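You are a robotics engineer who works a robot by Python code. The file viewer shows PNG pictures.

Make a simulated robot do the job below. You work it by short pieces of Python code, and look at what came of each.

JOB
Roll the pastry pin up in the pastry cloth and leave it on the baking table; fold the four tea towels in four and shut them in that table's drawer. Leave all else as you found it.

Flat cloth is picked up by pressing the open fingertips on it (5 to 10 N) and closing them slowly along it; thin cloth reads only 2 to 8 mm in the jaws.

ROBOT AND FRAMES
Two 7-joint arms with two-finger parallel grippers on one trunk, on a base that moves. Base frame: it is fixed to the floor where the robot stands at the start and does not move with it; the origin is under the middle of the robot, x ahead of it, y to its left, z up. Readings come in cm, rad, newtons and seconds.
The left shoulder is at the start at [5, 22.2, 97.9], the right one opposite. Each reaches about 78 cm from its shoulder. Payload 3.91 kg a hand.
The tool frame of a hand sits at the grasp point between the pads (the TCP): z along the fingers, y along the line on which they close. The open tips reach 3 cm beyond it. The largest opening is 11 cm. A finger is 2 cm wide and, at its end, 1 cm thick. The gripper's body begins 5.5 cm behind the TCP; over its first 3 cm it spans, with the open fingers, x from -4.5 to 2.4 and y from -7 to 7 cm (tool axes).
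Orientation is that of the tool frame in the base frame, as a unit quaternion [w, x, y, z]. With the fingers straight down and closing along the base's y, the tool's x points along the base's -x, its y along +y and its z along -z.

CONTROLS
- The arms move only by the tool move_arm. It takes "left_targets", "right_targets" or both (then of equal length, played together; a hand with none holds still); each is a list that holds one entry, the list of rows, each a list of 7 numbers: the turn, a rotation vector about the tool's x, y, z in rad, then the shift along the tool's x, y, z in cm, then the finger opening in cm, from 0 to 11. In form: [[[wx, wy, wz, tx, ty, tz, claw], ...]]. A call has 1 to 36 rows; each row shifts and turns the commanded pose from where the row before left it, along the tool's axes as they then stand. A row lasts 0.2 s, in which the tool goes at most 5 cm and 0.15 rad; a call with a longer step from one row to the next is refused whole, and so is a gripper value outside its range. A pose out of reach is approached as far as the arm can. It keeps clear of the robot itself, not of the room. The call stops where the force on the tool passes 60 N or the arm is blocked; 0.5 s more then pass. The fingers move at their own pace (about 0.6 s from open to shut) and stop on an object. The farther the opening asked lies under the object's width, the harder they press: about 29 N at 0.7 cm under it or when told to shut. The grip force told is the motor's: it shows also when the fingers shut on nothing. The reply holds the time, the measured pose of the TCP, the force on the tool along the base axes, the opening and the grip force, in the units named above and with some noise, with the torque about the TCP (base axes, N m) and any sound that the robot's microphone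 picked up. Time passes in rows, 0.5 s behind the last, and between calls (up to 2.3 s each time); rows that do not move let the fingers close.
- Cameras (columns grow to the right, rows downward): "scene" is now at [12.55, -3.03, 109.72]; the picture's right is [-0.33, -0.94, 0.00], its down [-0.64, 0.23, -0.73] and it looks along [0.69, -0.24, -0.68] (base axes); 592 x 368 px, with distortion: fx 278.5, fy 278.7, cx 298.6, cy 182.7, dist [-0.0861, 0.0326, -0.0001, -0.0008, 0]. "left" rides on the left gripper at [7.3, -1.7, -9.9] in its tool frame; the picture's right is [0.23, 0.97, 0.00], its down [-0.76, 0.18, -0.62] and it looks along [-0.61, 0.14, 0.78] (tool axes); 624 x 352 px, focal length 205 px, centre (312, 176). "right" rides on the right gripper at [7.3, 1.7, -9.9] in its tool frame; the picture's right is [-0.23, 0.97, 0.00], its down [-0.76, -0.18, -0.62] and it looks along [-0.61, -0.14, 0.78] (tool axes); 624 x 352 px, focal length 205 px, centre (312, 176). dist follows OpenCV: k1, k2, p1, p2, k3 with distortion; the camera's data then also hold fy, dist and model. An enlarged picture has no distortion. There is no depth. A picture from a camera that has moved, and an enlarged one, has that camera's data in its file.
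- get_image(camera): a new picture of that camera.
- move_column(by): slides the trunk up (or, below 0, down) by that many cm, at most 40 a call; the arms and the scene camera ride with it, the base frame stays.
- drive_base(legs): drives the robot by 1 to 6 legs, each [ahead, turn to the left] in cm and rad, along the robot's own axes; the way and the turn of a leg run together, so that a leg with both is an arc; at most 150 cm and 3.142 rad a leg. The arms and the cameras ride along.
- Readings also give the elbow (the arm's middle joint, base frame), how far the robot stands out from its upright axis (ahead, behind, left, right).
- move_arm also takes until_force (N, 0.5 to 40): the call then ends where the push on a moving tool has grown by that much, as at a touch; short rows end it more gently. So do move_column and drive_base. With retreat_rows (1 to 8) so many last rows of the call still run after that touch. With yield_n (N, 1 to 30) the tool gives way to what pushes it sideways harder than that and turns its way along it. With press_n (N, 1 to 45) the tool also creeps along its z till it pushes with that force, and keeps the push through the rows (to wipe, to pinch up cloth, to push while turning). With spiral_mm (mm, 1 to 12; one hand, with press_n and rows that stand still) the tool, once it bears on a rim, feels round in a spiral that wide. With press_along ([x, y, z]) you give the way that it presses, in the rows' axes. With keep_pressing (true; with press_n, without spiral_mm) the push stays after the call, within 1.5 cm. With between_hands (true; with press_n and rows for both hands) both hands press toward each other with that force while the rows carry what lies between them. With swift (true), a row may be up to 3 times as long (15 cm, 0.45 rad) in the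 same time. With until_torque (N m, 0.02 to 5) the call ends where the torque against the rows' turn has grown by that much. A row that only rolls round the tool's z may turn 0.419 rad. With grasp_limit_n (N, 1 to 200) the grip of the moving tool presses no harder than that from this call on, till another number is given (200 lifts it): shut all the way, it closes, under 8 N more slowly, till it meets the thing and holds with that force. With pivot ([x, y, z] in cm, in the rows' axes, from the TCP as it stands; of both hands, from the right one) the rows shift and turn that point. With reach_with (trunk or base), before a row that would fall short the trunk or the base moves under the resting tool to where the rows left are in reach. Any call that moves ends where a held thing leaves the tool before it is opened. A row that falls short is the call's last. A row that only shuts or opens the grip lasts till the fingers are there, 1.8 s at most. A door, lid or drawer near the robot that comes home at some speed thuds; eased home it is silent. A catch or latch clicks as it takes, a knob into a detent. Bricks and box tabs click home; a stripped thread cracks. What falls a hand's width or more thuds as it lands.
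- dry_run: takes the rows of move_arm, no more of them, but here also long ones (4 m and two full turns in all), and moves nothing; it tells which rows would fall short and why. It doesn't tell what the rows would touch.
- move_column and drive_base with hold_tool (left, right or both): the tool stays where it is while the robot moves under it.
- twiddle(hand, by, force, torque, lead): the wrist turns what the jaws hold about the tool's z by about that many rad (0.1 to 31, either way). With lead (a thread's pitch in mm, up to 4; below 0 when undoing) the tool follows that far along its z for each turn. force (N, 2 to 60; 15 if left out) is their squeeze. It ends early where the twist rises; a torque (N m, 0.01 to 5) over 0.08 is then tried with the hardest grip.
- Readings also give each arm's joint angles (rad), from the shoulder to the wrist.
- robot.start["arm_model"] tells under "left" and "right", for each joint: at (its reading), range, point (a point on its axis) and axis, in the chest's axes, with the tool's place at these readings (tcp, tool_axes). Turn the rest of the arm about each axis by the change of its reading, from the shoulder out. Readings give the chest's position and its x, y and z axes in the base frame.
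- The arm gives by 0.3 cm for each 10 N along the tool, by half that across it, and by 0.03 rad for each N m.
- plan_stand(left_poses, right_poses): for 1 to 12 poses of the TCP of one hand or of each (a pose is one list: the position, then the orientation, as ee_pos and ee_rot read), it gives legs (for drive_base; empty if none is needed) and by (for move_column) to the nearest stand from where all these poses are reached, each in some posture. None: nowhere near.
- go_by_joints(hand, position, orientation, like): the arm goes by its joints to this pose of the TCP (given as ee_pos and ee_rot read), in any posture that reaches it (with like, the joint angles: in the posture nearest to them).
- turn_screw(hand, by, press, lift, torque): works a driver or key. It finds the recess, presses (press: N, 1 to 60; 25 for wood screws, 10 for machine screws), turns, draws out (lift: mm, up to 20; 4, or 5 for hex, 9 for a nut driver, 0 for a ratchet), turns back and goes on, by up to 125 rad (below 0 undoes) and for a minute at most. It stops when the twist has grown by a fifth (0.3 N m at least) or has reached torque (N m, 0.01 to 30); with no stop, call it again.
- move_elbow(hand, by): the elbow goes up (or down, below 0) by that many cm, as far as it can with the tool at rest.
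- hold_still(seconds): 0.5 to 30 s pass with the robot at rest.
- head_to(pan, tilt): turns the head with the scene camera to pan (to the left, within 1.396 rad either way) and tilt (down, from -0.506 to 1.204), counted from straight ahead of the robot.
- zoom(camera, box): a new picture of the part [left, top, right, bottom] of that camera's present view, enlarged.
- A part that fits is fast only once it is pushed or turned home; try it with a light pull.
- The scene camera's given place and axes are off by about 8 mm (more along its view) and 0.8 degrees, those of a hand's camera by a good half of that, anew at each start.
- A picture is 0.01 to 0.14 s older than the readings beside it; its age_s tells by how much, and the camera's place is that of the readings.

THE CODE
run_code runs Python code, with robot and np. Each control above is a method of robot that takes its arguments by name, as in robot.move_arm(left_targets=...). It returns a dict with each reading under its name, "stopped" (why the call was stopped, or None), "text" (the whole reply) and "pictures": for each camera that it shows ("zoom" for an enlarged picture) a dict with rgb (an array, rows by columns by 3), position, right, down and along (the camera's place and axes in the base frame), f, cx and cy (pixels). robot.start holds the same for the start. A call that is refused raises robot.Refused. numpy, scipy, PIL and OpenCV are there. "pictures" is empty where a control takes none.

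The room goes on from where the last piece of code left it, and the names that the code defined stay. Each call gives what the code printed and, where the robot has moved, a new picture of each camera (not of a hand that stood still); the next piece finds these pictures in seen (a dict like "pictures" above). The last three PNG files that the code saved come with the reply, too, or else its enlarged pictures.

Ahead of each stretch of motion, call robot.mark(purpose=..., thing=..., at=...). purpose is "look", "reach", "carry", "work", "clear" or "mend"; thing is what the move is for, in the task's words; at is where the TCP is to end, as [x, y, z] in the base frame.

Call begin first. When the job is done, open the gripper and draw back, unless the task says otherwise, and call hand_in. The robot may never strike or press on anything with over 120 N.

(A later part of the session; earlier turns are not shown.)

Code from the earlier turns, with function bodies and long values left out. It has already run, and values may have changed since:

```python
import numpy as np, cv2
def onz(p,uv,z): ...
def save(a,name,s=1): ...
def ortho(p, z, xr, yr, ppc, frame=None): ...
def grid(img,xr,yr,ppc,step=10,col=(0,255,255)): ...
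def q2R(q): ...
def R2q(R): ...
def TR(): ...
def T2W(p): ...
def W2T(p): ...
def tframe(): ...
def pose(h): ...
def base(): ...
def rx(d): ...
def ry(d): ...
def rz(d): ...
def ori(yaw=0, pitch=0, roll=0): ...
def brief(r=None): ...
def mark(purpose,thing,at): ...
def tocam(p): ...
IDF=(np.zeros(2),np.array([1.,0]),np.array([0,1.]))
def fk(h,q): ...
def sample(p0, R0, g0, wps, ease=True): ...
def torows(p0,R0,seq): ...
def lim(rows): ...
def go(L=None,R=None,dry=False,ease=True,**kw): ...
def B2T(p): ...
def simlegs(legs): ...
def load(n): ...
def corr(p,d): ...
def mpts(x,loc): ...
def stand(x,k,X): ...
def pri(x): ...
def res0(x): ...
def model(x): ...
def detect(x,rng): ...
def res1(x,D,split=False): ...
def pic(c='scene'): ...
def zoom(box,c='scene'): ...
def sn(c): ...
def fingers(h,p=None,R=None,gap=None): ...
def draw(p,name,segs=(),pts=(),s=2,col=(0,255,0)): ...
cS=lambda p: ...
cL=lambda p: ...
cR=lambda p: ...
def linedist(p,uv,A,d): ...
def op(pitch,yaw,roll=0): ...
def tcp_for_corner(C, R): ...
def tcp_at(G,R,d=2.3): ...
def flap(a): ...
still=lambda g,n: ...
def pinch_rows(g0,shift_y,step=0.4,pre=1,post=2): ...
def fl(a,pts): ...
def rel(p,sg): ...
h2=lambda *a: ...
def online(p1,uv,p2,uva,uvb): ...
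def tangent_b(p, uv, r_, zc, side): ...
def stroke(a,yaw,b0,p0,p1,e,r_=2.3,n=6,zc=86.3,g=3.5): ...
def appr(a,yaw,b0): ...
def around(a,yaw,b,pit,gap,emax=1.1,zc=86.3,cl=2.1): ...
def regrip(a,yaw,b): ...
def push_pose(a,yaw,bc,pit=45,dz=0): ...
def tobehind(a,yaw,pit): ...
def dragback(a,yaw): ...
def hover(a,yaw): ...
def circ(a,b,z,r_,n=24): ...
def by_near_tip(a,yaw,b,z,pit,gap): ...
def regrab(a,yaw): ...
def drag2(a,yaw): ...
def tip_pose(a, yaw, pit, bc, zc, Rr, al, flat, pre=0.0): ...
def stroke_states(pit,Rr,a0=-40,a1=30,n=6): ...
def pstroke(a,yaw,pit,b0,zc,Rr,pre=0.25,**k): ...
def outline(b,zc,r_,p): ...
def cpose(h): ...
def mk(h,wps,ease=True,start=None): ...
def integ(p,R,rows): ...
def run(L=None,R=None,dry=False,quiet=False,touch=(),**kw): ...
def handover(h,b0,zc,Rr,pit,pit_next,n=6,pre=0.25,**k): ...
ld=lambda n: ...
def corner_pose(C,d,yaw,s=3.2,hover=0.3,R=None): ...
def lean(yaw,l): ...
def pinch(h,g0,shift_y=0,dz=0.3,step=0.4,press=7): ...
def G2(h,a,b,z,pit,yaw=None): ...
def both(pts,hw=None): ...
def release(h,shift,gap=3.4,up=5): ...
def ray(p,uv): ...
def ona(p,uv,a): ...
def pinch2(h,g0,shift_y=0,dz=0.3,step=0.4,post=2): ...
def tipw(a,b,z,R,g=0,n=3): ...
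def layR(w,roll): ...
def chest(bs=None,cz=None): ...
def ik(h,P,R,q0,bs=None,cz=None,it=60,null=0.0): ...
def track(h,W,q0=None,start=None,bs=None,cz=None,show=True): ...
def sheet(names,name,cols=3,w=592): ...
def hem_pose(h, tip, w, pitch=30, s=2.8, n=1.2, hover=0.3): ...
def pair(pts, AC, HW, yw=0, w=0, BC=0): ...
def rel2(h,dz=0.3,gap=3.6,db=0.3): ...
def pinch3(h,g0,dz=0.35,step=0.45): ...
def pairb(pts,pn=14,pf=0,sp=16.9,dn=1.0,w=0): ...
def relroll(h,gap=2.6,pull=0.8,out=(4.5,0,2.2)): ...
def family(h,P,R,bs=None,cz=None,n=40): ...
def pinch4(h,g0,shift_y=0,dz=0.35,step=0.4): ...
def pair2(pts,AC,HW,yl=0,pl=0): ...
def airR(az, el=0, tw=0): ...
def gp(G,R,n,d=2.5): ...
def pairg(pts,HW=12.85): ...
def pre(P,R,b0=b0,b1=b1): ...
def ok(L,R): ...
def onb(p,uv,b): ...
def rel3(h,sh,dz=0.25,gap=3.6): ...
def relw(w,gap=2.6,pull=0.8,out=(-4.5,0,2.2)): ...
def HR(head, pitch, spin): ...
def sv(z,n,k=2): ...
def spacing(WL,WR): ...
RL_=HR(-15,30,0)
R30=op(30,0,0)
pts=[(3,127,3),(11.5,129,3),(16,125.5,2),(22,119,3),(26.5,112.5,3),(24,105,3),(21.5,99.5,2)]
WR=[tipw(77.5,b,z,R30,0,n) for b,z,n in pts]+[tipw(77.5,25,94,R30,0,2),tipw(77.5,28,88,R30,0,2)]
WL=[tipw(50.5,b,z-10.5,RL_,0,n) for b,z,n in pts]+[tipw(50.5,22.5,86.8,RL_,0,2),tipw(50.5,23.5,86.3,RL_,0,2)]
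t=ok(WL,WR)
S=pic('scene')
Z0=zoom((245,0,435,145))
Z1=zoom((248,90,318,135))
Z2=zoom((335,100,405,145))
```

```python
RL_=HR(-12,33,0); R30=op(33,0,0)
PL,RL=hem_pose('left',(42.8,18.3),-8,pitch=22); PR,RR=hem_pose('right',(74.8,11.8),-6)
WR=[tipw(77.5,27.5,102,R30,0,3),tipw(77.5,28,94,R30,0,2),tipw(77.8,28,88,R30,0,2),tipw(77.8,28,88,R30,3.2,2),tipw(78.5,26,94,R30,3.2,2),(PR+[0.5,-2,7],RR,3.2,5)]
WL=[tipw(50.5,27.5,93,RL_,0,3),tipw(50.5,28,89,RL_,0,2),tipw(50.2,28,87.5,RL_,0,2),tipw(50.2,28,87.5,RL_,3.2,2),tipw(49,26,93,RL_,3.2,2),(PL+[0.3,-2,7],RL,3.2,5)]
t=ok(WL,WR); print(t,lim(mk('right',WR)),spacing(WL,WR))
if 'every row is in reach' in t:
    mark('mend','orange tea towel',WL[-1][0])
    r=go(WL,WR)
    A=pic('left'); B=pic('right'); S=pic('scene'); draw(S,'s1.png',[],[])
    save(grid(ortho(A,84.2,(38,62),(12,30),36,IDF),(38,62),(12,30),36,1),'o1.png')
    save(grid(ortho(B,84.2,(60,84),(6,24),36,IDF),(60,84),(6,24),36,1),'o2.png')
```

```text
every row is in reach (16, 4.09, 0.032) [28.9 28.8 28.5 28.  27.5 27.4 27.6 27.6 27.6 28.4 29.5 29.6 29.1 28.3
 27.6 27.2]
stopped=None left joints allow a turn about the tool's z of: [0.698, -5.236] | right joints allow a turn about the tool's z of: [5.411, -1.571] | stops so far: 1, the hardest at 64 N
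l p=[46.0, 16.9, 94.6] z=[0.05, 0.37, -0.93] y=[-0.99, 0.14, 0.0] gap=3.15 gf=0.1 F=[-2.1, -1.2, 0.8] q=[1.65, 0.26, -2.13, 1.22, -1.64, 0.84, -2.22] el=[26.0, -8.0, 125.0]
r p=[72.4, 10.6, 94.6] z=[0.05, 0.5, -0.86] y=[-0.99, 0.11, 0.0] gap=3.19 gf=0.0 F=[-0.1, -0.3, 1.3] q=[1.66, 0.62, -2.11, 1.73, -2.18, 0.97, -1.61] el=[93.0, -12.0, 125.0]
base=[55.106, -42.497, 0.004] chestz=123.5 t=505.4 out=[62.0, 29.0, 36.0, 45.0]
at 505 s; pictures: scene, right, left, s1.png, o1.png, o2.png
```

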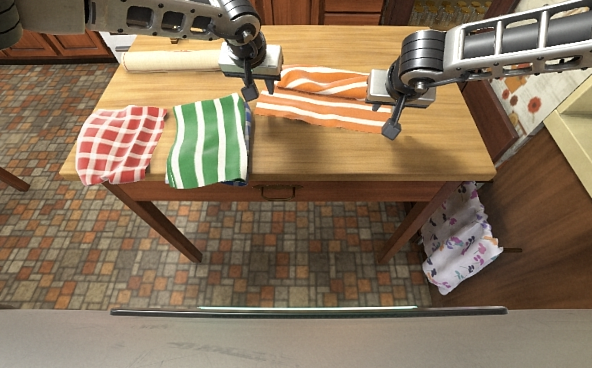

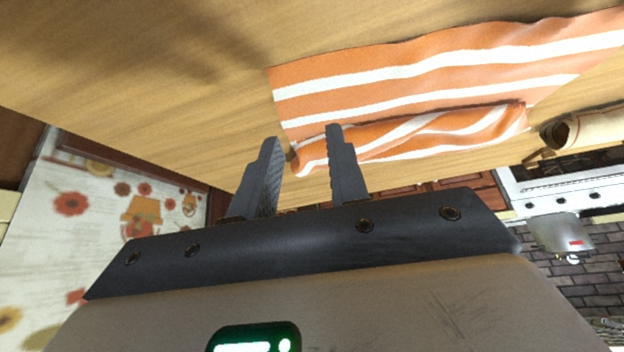

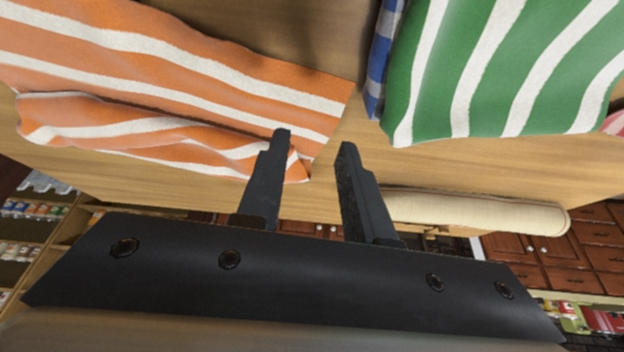

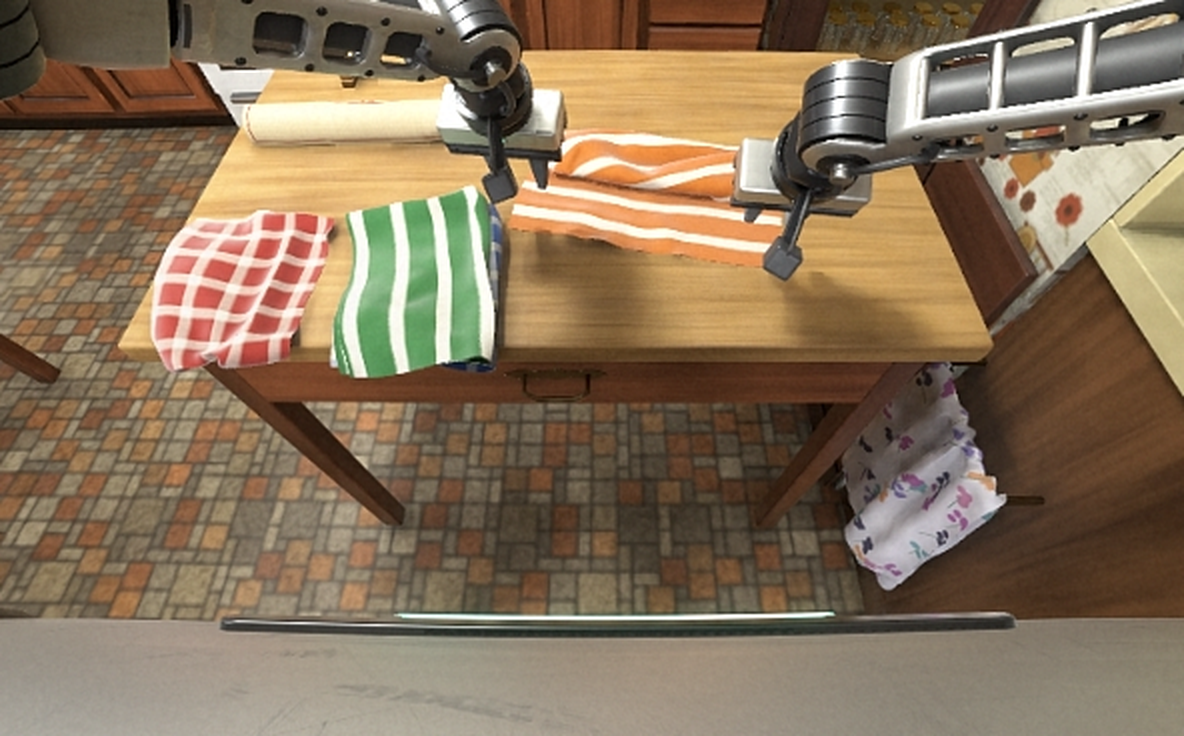

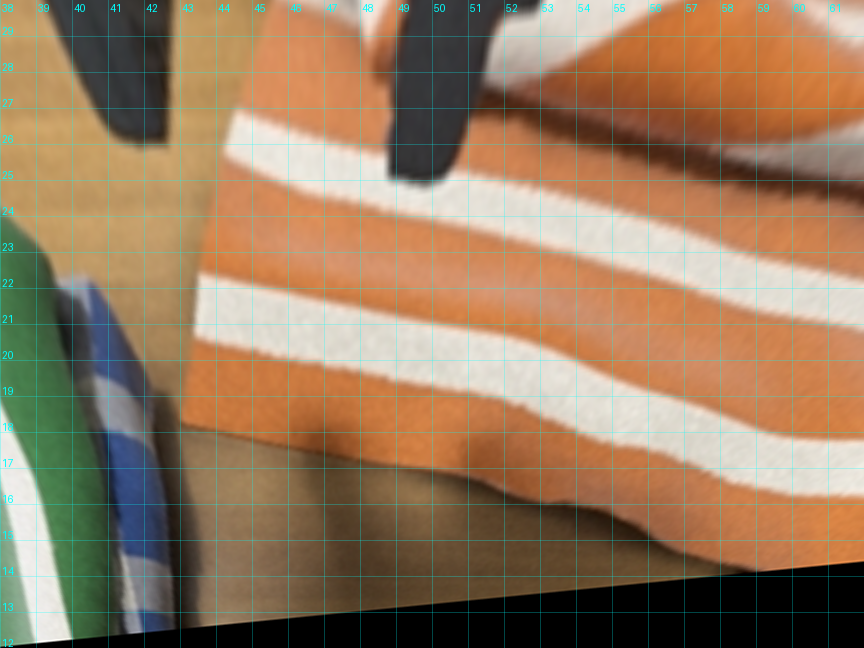

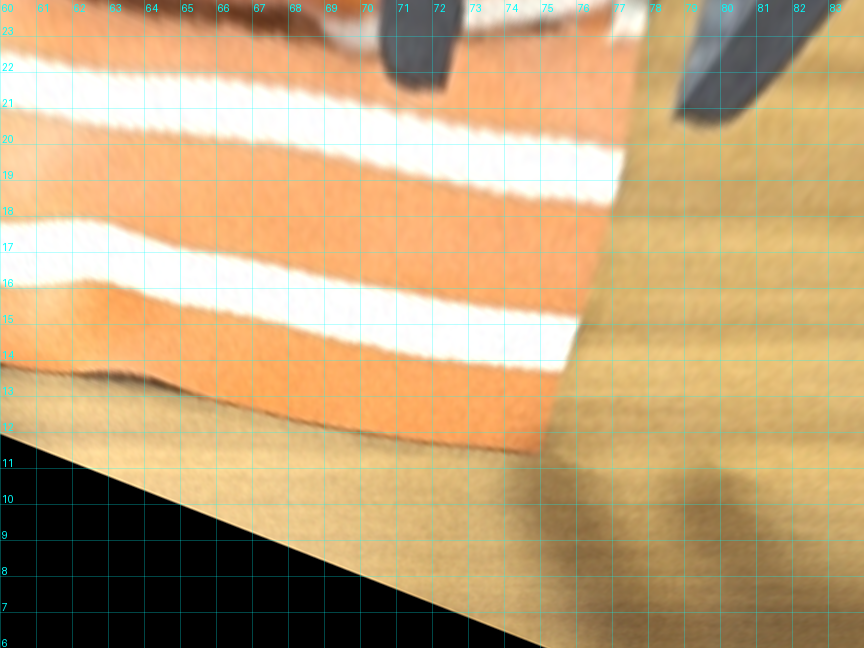

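```python
PL,RL=hem_pose('left',(43.0,18.2),-11,pitch=24,s=3.0,n=1.3); PR,RR=hem_pose('right',(75.0,11.45),-7,pitch=24,n=1.3)
WL=[(PL+[0,-0.5,2.0],RL,3.2,3),(PL,RL,3.2,2)]; WR=[(PR+[0,-0.5,2.0],RR,3.2,3),(PR,RR,3.2,2)]
t=ok(WL,WR); print(t)
if 'every row is in reach' in t:
    mark('reach','orange tea towel',PL)
    r=go(WL,WR)
    ra,dn=pinch3('left',3.2); rb,dn2=pinch3('right',3.2)
    if r['stopped'] is None:
        r=run(ra,rb,press_n=7,press_along=dn)
    Z2=zoom((250,95,370,175),'right'); Z3=zoom((260,90,380,170),'left'); sv(Z2,'z2',1.5); sv(Z3,'z3',1.5)
```

```text
every row is in reach
stopped=None left joints allow a turn about the tool's z of: [0.524, -5.411] | right joints allow a turn about the tool's z of: [5.411, -1.396] | stops so far: 1, the hardest at 64 N
l p=[46.1, 18.6, 87.6] z=[0.08, 0.39, -0.92] y=[-0.98, 0.19, -0.01] gap=3.15 gf=0.0 F=[-2.8, -1.3, 1.2] q=[1.46, 0.19, -2.12, 0.99, -1.66, 0.7, -2.36] el=[29.0, -8.0, 119.0]
r p=[72.4, 12.8, 87.5] z=[0.05, 0.4, -0.92] y=[-0.99, 0.12, 0.0] gap=3.19 gf=0.0 F=[0.7, -1.0, 0.9] q=[1.5, 0.5, -2.1, 1.42, -2.04, 0.85, -1.79] el=[90.0, -11.0, 120.0]
base=[55.106, -42.497, 0.004] chestz=123.5 t=506.8 out=[64.0, 29.0, 34.0, 42.0]
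stopped=None left joints allow a turn about the tool's z of: [0.524, -5.411] | right joints allow a turn about the tool's z of: [5.411, -1.396] | stops so far: 1, the hardest at 64 N
l p=[46.3, 18.6, 87.3] z=[0.08, 0.4, -0.91] y=[-0.98, 0.19, -0.01] gap=0.97 gf=28.8 F=[-1.3, -2.3, 7.8] q=[1.45, 0.18, -2.13, 0.97, -1.66, 0.7, -2.35] el=[29.0, -8.0, 119.0]
r p=[72.3, 12.8, 87.3] z=[0.04, 0.41, -0.91] y=[-0.99, 0.12, 0.0] gap=0.00 gf=7.0 F=[-0.4, -0.7, 5.5] q=[1.49, 0.5, -2.1, 1.42, -2.05, 0.84, -1.78] el=[90.0, -11.0, 120.0]
base=[55.106, -42.497, 0.004] chestz=123.5 t=513.9 out=[64.0, 29.0, 33.0, 42.0]
at 514 s; pictures: scene, right, left, z2.png, z3.png
```

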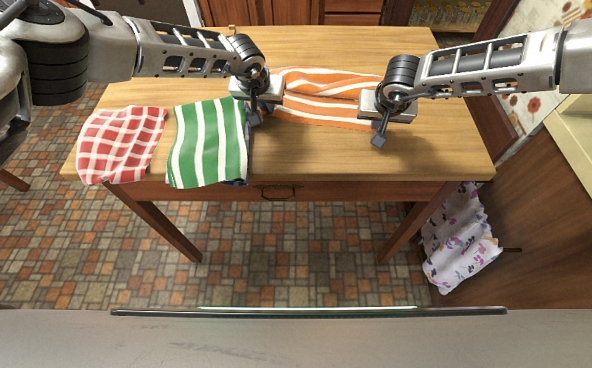

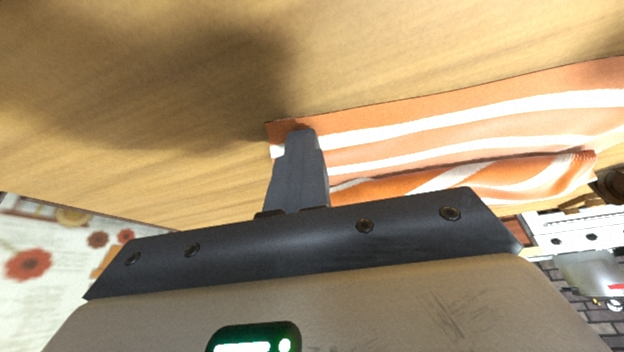

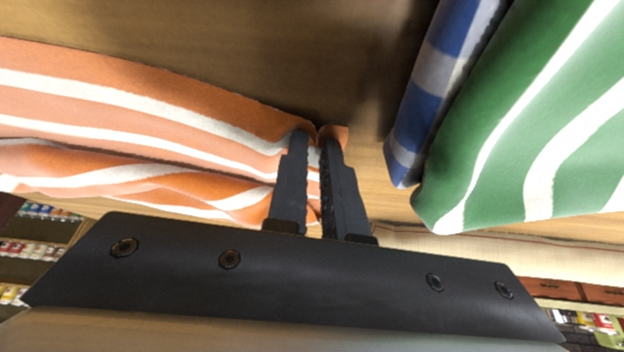

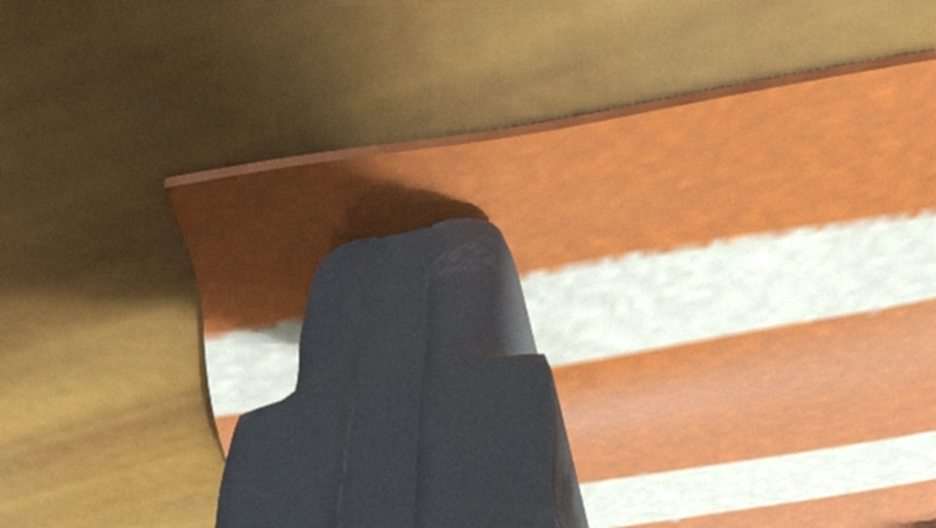

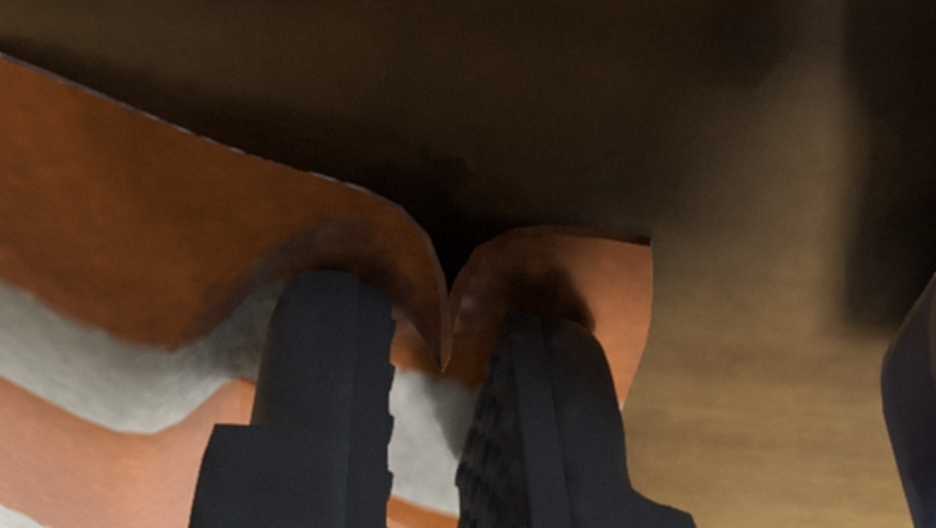

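```python
B=pic('right'); c=onz(B,(265,122.5),84.15); print(c)
PR,RR=hem_pose('right',(c[0],c[1]),-7,pitch=30,s=3.1,n=1.1)
p,R=pose('right')
WR=[(p+[0,0,0.9],R,0,1),(PR+[0,0,0.7],RR,4.0,3),(PR,RR,4.0,2)]
t=ok(None,WR); print(t)
if 'every row is in reach' in t:
    mark('mend','orange tea towel',PR)
    r=go(None,WR)
    rb,dn=pinch3('right',4.0,step=0.55)
    if r['stopped'] is None:
        r=run(None,rb,press_n=8,press_along=dn)
    Z2=zoom((250,95,370,175),'right'); sv(Z2,'z2',1.5)
```

```text
[73.95848241 11.45728999 84.15      ]
every row is in reach
stopped=None right joints allow a turn about the tool's z of: [5.236, -1.745] | stops so far: 1, the hardest at 64 N
l p=[46.3, 18.7, 87.3] z=[0.08, 0.4, -0.91] y=[-0.98, 0.19, -0.01] gap=0.97 gf=28.4 F=[-1.6, -1.2, 5.7] q=[1.45, 0.18, -2.13, 0.97, -1.66, 0.7, -2.35] el=[29.0, -8.0, 119.0]
r p=[71.0, 12.3, 87.3] z=[0.06, 0.49, -0.87] y=[-0.99, 0.12, -0.0] gap=3.96 gf=0.0 F=[1.6, -2.6, 5.7] q=[1.48, 0.48, -2.11, 1.49, -2.26, 0.88, -1.58] el=[89.0, -11.0, 120.0]
base=[55.106, -42.497, 0.004] chestz=123.5 t=515.3 out=[64.0, 29.0, 33.0, 42.0]
stopped=None right joints allow a turn about the tool's z of: [5.236, -1.745] | stops so far: 1, the hardest at 64 N
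l p=[46.3, 18.6, 87.3] z=[0.09, 0.4, -0.91] y=[-0.98, 0.19, -0.01] gap=0.00 gf=0.0 F=[-0.9, -1.5, 7.1] q=[1.45, 0.18, -2.13, 0.97, -1.66, 0.69, -2.35] el=[29.0, -8.0, 119.0]
r p=[70.9, 12.3, 87.3] z=[0.06, 0.5, -0.86] y=[-0.99, 0.12, -0.0] gap=0.24 gf=28.6 F=[0.6, -2.8, 8.1] q=[1.47, 0.48, -2.11, 1.49, -2.27, 0.87, -1.57] el=[89.0, -11.0, 120.0]
base=[55.106, -42.497, 0.004] chestz=123.5 t=518.9 out=[64.0, 29.0, 33.0, 42.0]
at 519 s; pictures: scene, right, left, z2.png
```

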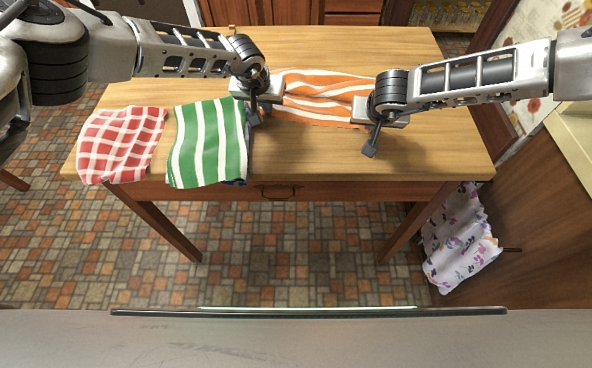

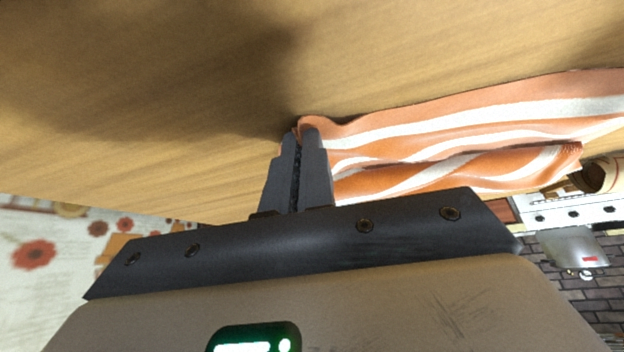

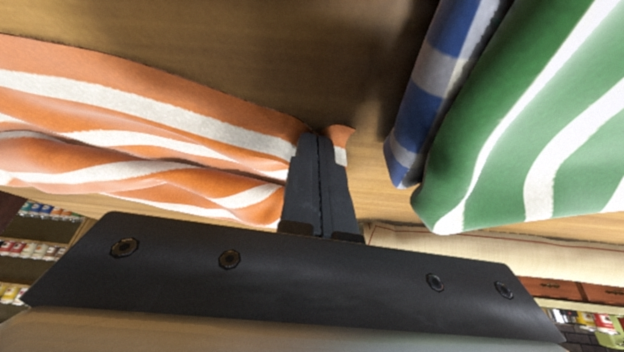

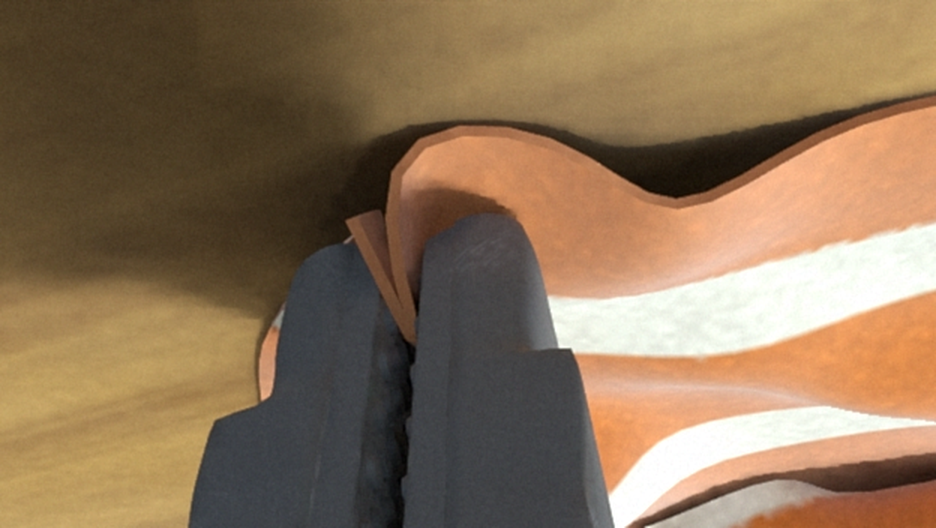

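```python
A=pic('left'); c=onz(A,(355,129),84.15); print(c, onz(A,(290,114),84.15), onz(A,(250,98),84.15))
PL,RL=hem_pose('left',(c[0],c[1]),-11,pitch=27,s=3.1,n=1.1)
p,R=pose('left')
WL=[(p+[0,0,0.9],R,0,1),(PL+[0,0,0.7],RL,4.0,3),(PL,RL,4.0,2)]
t=ok(WL,None); print(t,PL)
if 'every row is in reach' in t:
    mark('mend','orange tea towel',PL)
    r=go(WL,None)
    ra,dn=pinch3('left',4.0,step=0.55)
    if r['stopped'] is None:
        r=run(ra,None,press_n=7,press_along=dn)
    Z3=zoom((260,90,380,170),'left'); sv(Z3,'z3',1.5)
```

```text
[44.08222414 18.11308912 84.15      ] [47.87640585 17.34847036 84.15      ] [49.92068594 16.43762244 84.15      ]
every row is in reach [47.24529395 18.13905911 87.52701007]
stopped=None left joints allow a turn about the tool's z of: [0.698, -5.76] | stops so far: 1, the hardest at 64 N
l p=[47.1, 18.1, 87.3] z=[0.08, 0.44, -0.89] y=[-0.98, 0.19, 0.0] gap=4.00 gf=0.1 F=[-2.8, -1.2, 3.7] q=[1.47, 0.18, -2.17, 1.04, -1.77, 0.66, -2.2] el=[29.0, -8.0, 119.0]
r p=[70.9, 12.3, 87.3] z=[0.06, 0.5, -0.86] y=[-0.99, 0.12, -0.0] gap=0.24 gf=29.3 F=[0.6, -3.4, 8.5] q=[1.47, 0.48, -2.11, 1.49, -2.27, 0.88, -1.57] el=[89.0, -11.0, 120.0]
base=[55.106, -42.497, 0.004] chestz=123.5 t=520.4 out=[63.0, 29.0, 33.0, 42.0]
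stopped=None left joints allow a turn about the tool's z of: [0.698, -5.76] | stops so far: 1, the hardest at 64 N
l p=[47.1, 18.1, 87.3] z=[0.09, 0.44, -0.89] y=[-0.98, 0.19, 0.0] gap=0.24 gf=26.3 F=[-0.3, -1.3, 5.6] q=[1.47, 0.18, -2.16, 1.04, -1.77, 0.66, -2.21] el=[29.0, -8.0, 119.0]
r p=[70.9, 12.3, 87.3] z=[0.06, 0.5, -0.86] y=[-0.99, 0.12, -0.0] gap=0.24 gf=29.1 F=[0.7, -3.4, 9.5] q=[1.47, 0.48, -2.11, 1.49, -2.27, 0.87, -1.57] el=[89.0, -11.0, 120.0]
base=[55.106, -42.497, 0.004] chestz=123.5 t=524.1 out=[63.0, 29.0, 33.0, 42.0]
at 524 s; pictures: scene, left, z3.png
```

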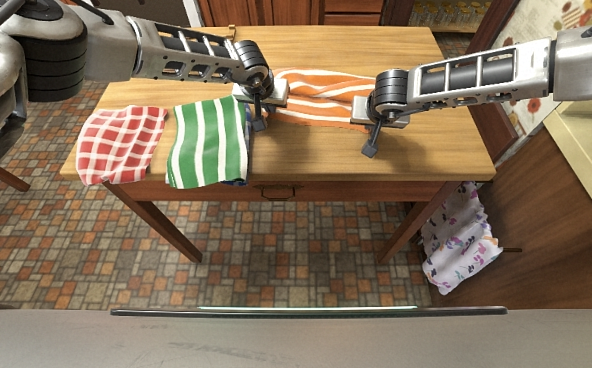

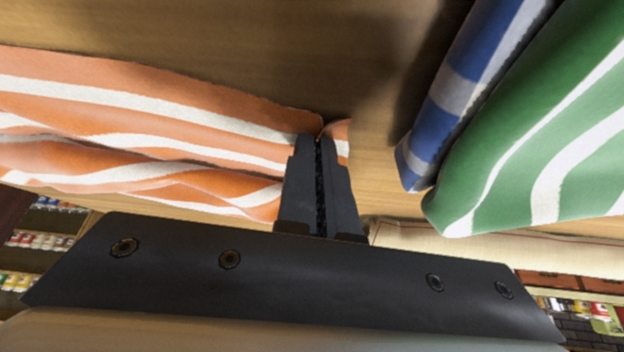

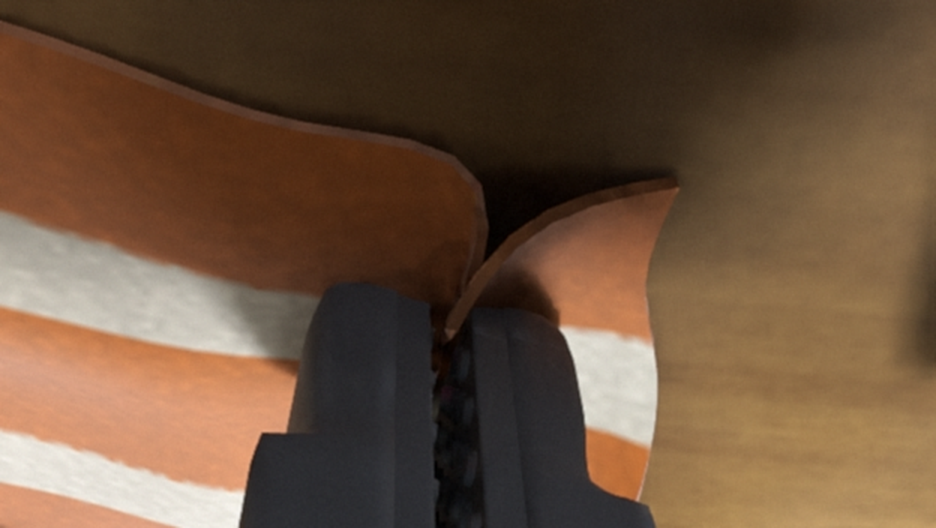

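```python
pl,Rl=pose('left'); pr,Rr_=pose('right')
L,Rr=pair([(16,97,28,1),(8,109,30,5),(-3,122,30,5)],64,12.25)
L[0]=tipw(49,18.5,93,HR(-8,28,0),0,4); Rr[0]=tipw(73,14.5,93,HR(-5,30,0),0,4)
print(spacing(L,Rr)); t=ok(L,Rr); print(t,lim(mk('left',L))); track('right',Rr)
if 'every row is in reach' in t:
    mark('work','orange tea towel',L[-1][0])
    r=go(L,Rr)
    S=pic('scene'); draw(S,'s1.png',[],[])
```

```text
[24.3 24.3 24.3 24.3 24.3 24.4 24.4 24.5 24.5 24.5 24.5 24.5 24.5 24.5]
every row is in reach (14, 4.27, 0.038)
4 [ 1.67  0.61 -2.09  1.65 -2.11  0.94 -1.73] 0.0 0.0 [ 93. -12. 125.]
9 [ 2.05  0.91 -2.    2.02 -1.81  1.17 -1.98] 0.0 0.0 [100. -19. 132.]
14 [ 2.42  1.05 -1.8   2.24 -1.42  1.51 -1.97] 0.0 0.0 [102. -26. 136.]
stopped=None left joints allow a turn about the tool's z of: [1.396, -3.142] | right joints allow a turn about the tool's z of: [5.061, -1.047] | stops so far: 1, the hardest at 64 N
l p=[52.0, -4.3, 124.0] z=[-0.0, 0.5, -0.87] y=[-1.0, -0.0, 0.0] gap=0.24 gf=26.7 F=[-0.2, -0.6, 0.6] q=[2.38, 0.38, -1.76, 2.0, -1.36, 1.4, -1.56] el=[24.0, -18.0, 144.0]
r p=[76.4, -4.2, 123.9] z=[-0.0, 0.49, -0.87] y=[-1.0, 0.01, 0.01] gap=0.24 gf=29.7 F=[-1.0, -1.3, -1.3] q=[2.38, 1.05, -1.79, 2.23, -1.44, 1.51, -1.97] el=[102.0, -26.0, 135.0]
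base=[55.106, -42.497, 0.004] chestz=123.5 t=527.4 out=[41.0, 29.0, 37.0, 53.0]
at 528 s; pictures: scene, right, left, s1.png
```

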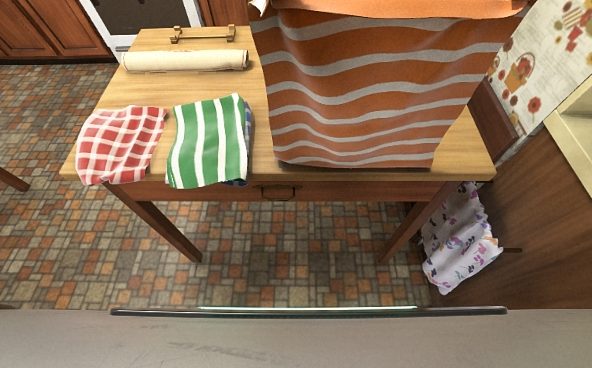

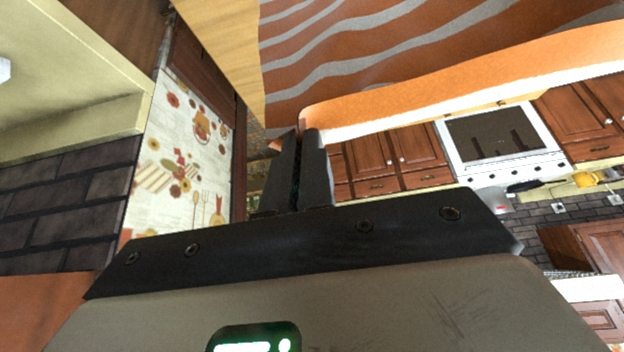

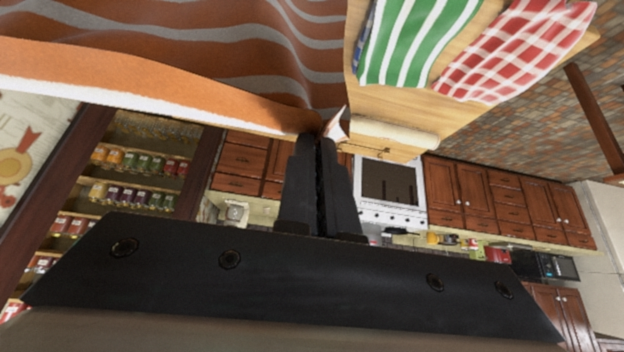

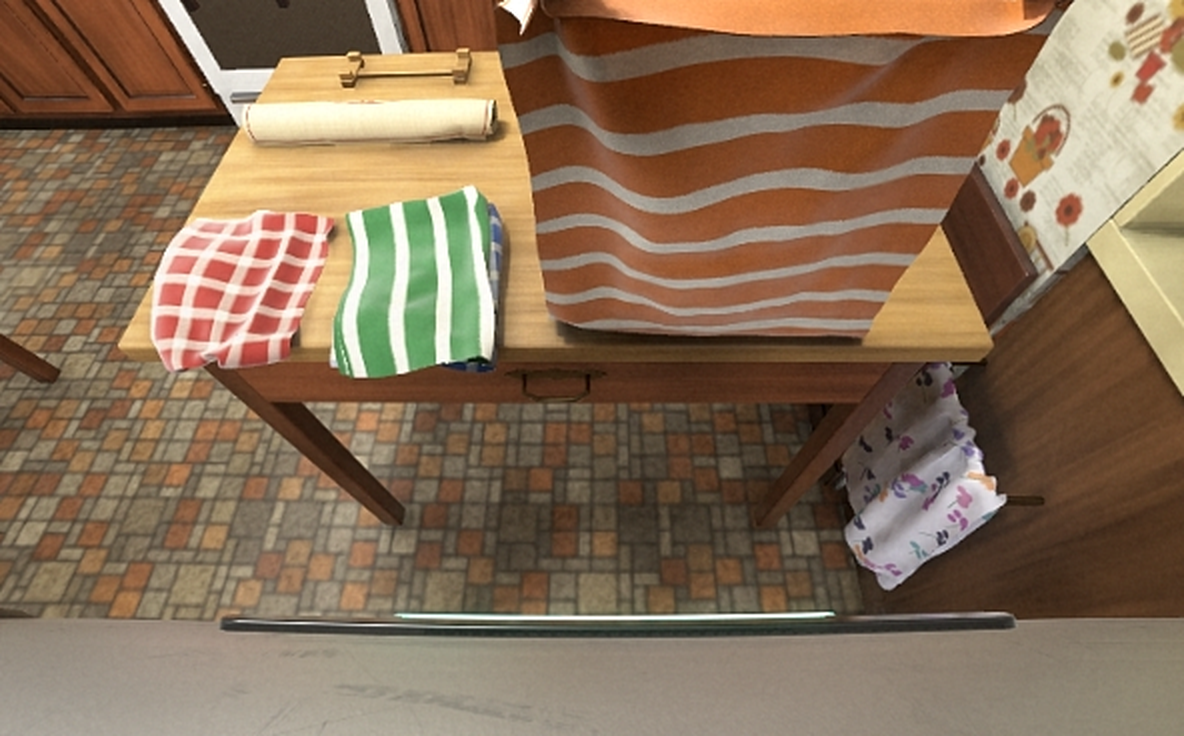

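```python
for ac,b,z,p in [(64,-3,129,30),(63,-3,129,30),(62,-3,130,30),(61,-3,131,30),(64,-1,130,30),(62,-1,132,32),(63,-8,124,25),(62,-6,127,25),(63,2,133,34)]:
    L,Rr=pair([(b,z,p,5)],ac,12.25); print(ac,b,z,p,ok(L,Rr)[:110])
```

```text
64 -3 129 30 left hand would fall short: row 2, 3, 4, 5 (row 2: the arm would meet the robot's body; short by 0.6 cm and 0.
63 -3 129 30 left hand would fall short: row 2, 3, 4, 5 (row 2: the arm would meet the robot's body; short by 0.4 cm and 0.
62 -3 130 30 left hand would fall short: row 2, 3, 4, 5 (row 2: the arm would meet the robot's body; short by 0.6 cm and 0.
61 -3 131 30 left hand would fall short: row 2, 3, 4, 5 (row 2: the arm would meet the robot's body; short by 0.9 cm and 0.
64 -1 130 30 every row is in reach
62 -1 132 32 every row is in reach
63 -8 124 25 left hand would fall short: row 2, 3, 4, 5 (row 2: the arm would meet the robot's body; short by 1.1 cm and 0.
62 -6 127 25 left hand would fall short: row 2, 3, 4, 5 (row 2: the arm would meet the robot's body; short by 1.1 cm and 0.
63 2 133 34 every row is in reach
at 530 s; pictures: scene
```

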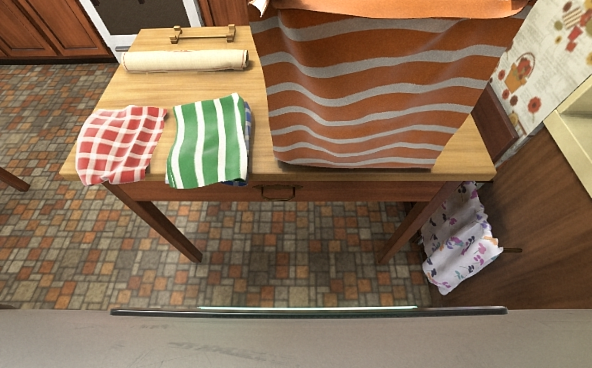

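```python
AC=63
L,Rr=pair([(-1.3,128,31,3),(-0.6,133.5,32,3)],AC,12.25); t=ok(L,Rr); print(t)
if 'every row is in reach' in t:
    mark('work','orange tea towel',L[-1][0])
    r=go(L,Rr)
    S=pic('scene'); Z1=zoom((250,100,450,210)); sv(Z1,'z1')
```

```text
every row is in reach
stopped=None left joints allow a turn about the tool's z of: [1.047, -5.061] | right joints allow a turn about the tool's z of: [5.236, -0.873] | stops so far: 1, the hardest at 64 N
l p=[50.8, -2.0, 135.8] z=[-0.0, 0.53, -0.85] y=[-1.0, -0.0, 0.0] gap=0.24 gf=25.8 F=[0.5, -2.6, -0.2] q=[2.48, 0.37, -1.66, 1.66, -1.24, 1.58, -1.86] el=[24.0, -20.0, 146.0]
r p=[75.2, -1.9, 135.9] z=[-0.01, 0.53, -0.85] y=[-1.0, -0.01, 0.0] gap=0.24 gf=29.2 F=[-2.3, -1.5, -0.4] q=[2.5, 0.86, -1.68, 1.85, -1.29, 1.66, -2.15] el=[98.0, -25.0, 140.0]
base=[55.106, -42.497, 0.004] chestz=123.5 t=531.2 out=[43.0, 29.0, 37.0, 50.0]
at 532 s; pictures: scene, right, left, z1.png
```

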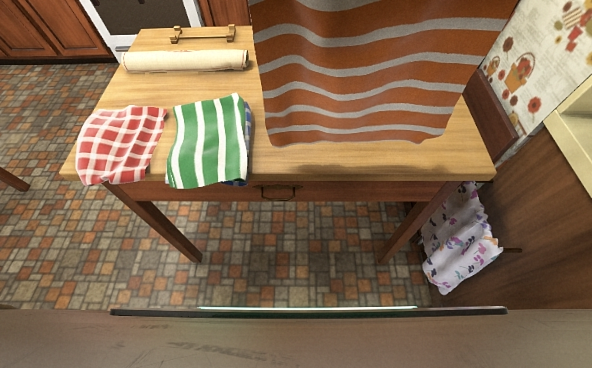

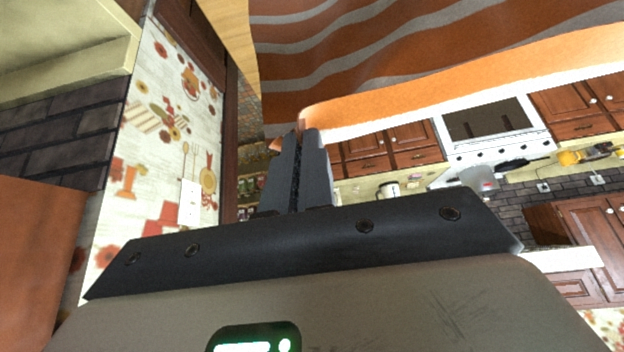

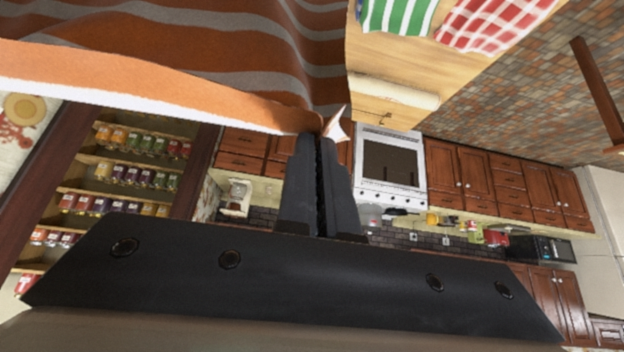

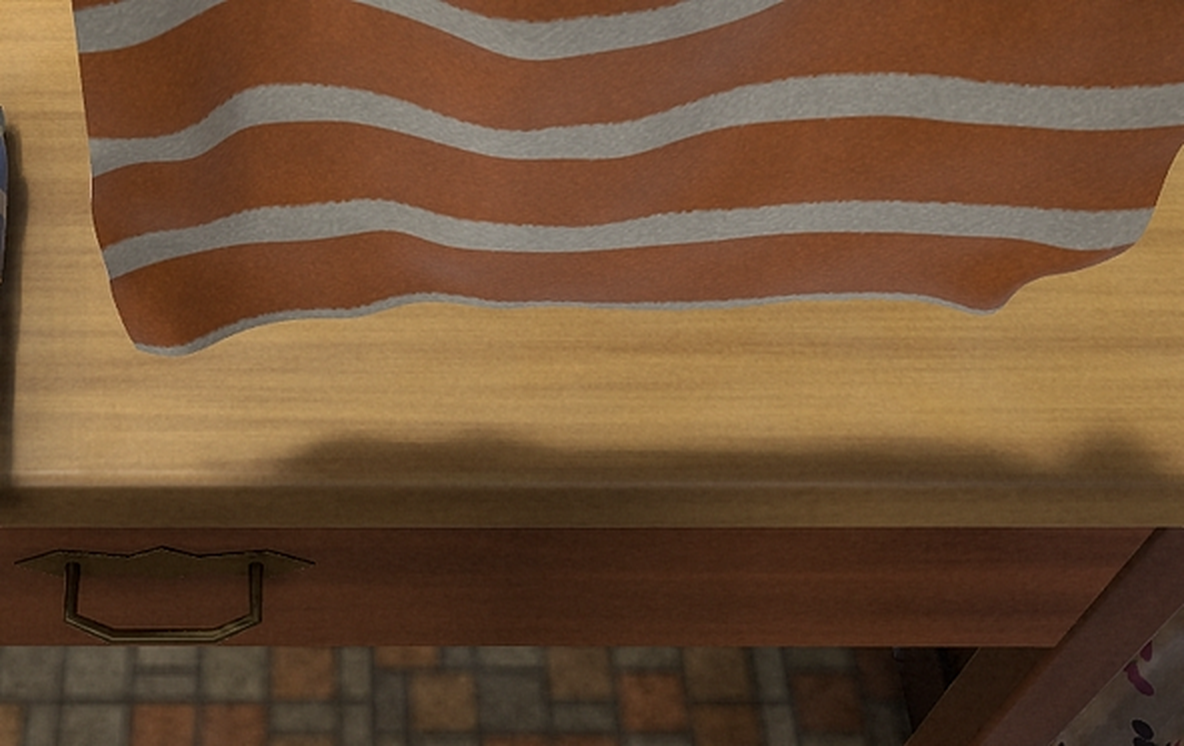

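```python
S=pic('scene'); Z1=zoom((250,0,520,180)); sv(Z1,'z1')
for u in [(273,146),(340,141),(417,143)]: print(np.round(onb(S,u,0),1),np.round(onb(S,u,2),1))
Z2=zoom((250,40,450,170),'right'); sv(Z2,'z2'); Z3=zoom((180,50,380,170),'left'); sv(Z3,'z3')
```

```text
[49.5  0.  93.9] [49.2  2.  91.5]
[61.6  0.  95.2] [62.1  2.  92.9]
[75.8  0.  94.7] [77.1  2.  92.3]
at 534 s; pictures: z1.png, z2.png, z3.png
```

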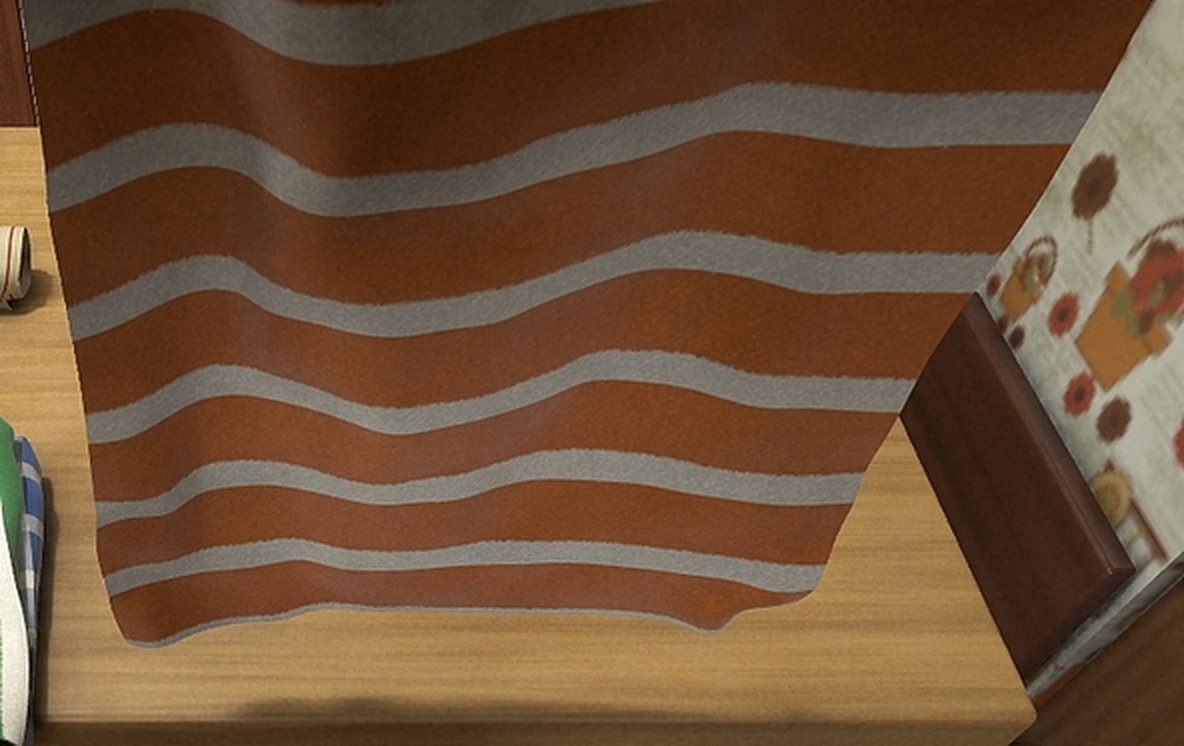

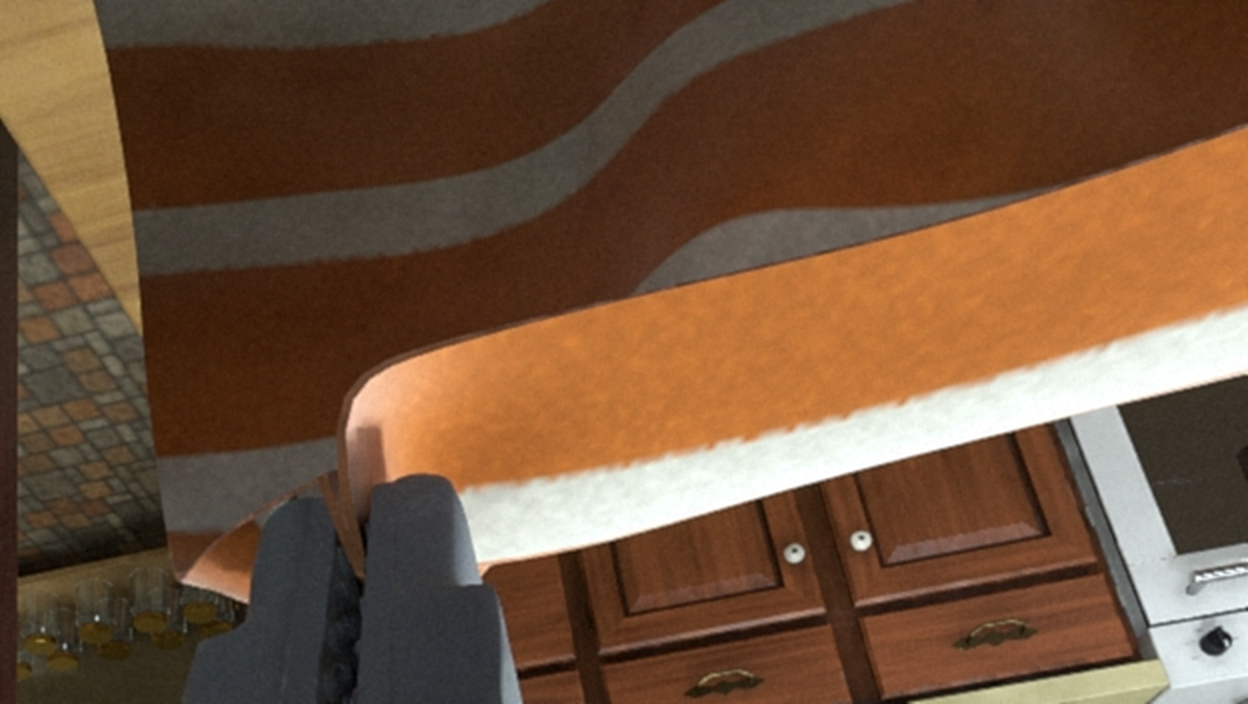

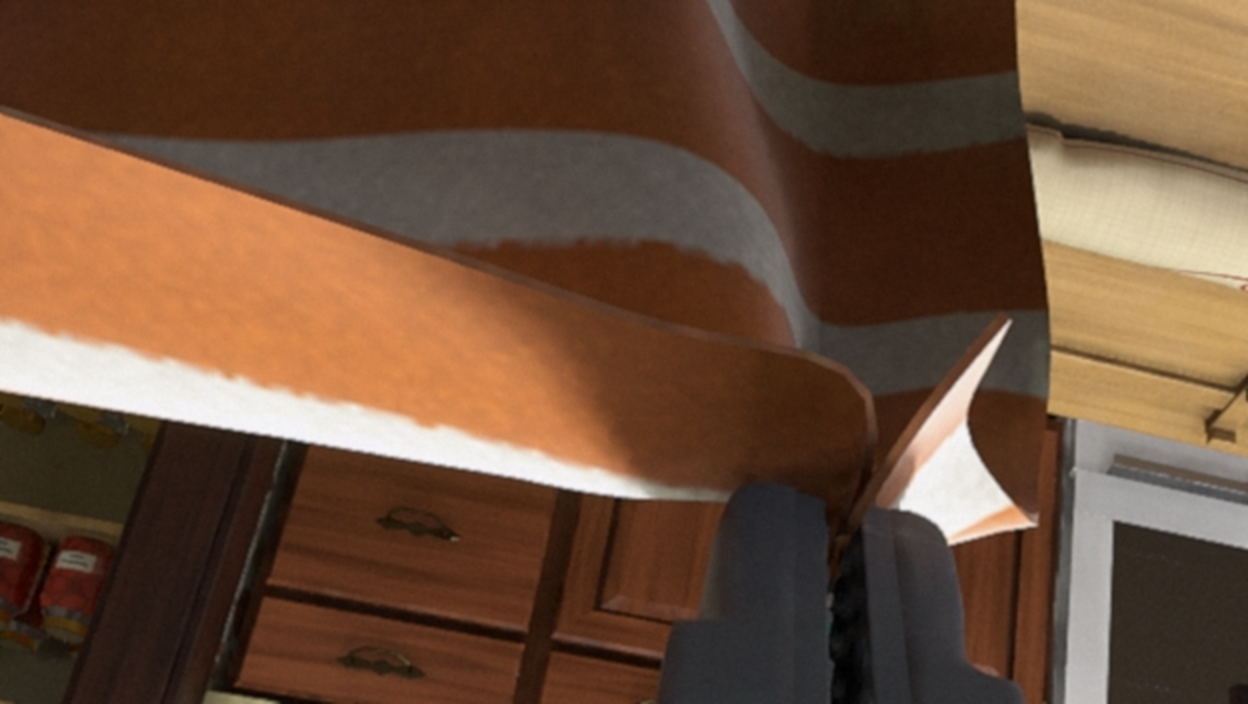

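```python
L,Rr=pair([(-1.6,128,31,2),(-3,123,30,2),(-7.5,114.5,30,4)],AC,12.25); t=ok(L,Rr); print(t)
if 'every row is in reach' in t:
    mark('work','orange tea towel',L[-1][0])
    r=go(L,Rr)
    S=pic('scene'); draw(S,'s1.png',[],[])
```

```text
right hand would fall short: row 8 (row 8: joint 4 at its end (1 is at the shoulder); short by 0.4 cm and 0.0 rad; the last pose is in reach with the trunk moved by -5.0 cm; with reach_with the robot looks for a place from which the rows are in reach)
at 534 s; pictures: scene
```

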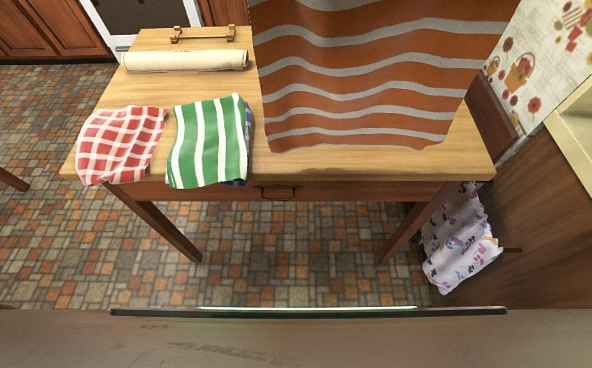

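```python
L,Rr=pair([(-1.6,128,30,2),(-3.2,123,27,2),(-7,115.5,23,4)],AC,12.25); t=ok(L,Rr); print(t)
if 'every row is in reach' in t:
    mark('work','orange tea towel',L[-1][0])
    r=go(L,Rr)
    S=pic('scene'); draw(S,'s1.png',[],[])
```

```text
every row is in reach
stopped=None left joints allow a turn about the tool's z of: [1.571, -4.887] | right joints allow a turn about the tool's z of: [4.887, -1.047] | stops so far: 1, the hardest at 64 N
l p=[50.7, -8.0, 117.9] z=[0.0, 0.4, -0.92] y=[-1.0, -0.0, -0.0] gap=0.24 gf=25.7 F=[1.0, -0.5, 1.6] q=[2.31, 0.41, -1.8, 2.17, -1.37, 1.32, -1.44] el=[23.0, -17.0, 142.0]
r p=[75.2, -8.1, 117.9] z=[0.0, 0.39, -0.92] y=[-1.0, 0.0, -0.0] gap=0.24 gf=29.2 F=[-2.5, 0.0, 1.7] q=[2.32, 1.07, -1.84, 2.4, -1.44, 1.47, -1.84] el=[102.0, -25.0, 134.0]
base=[55.106, -42.497, 0.004] chestz=123.5 t=536.4 out=[37.0, 29.0, 38.0, 54.0]
at 537 s; pictures: scene, right, left, s1.png
```

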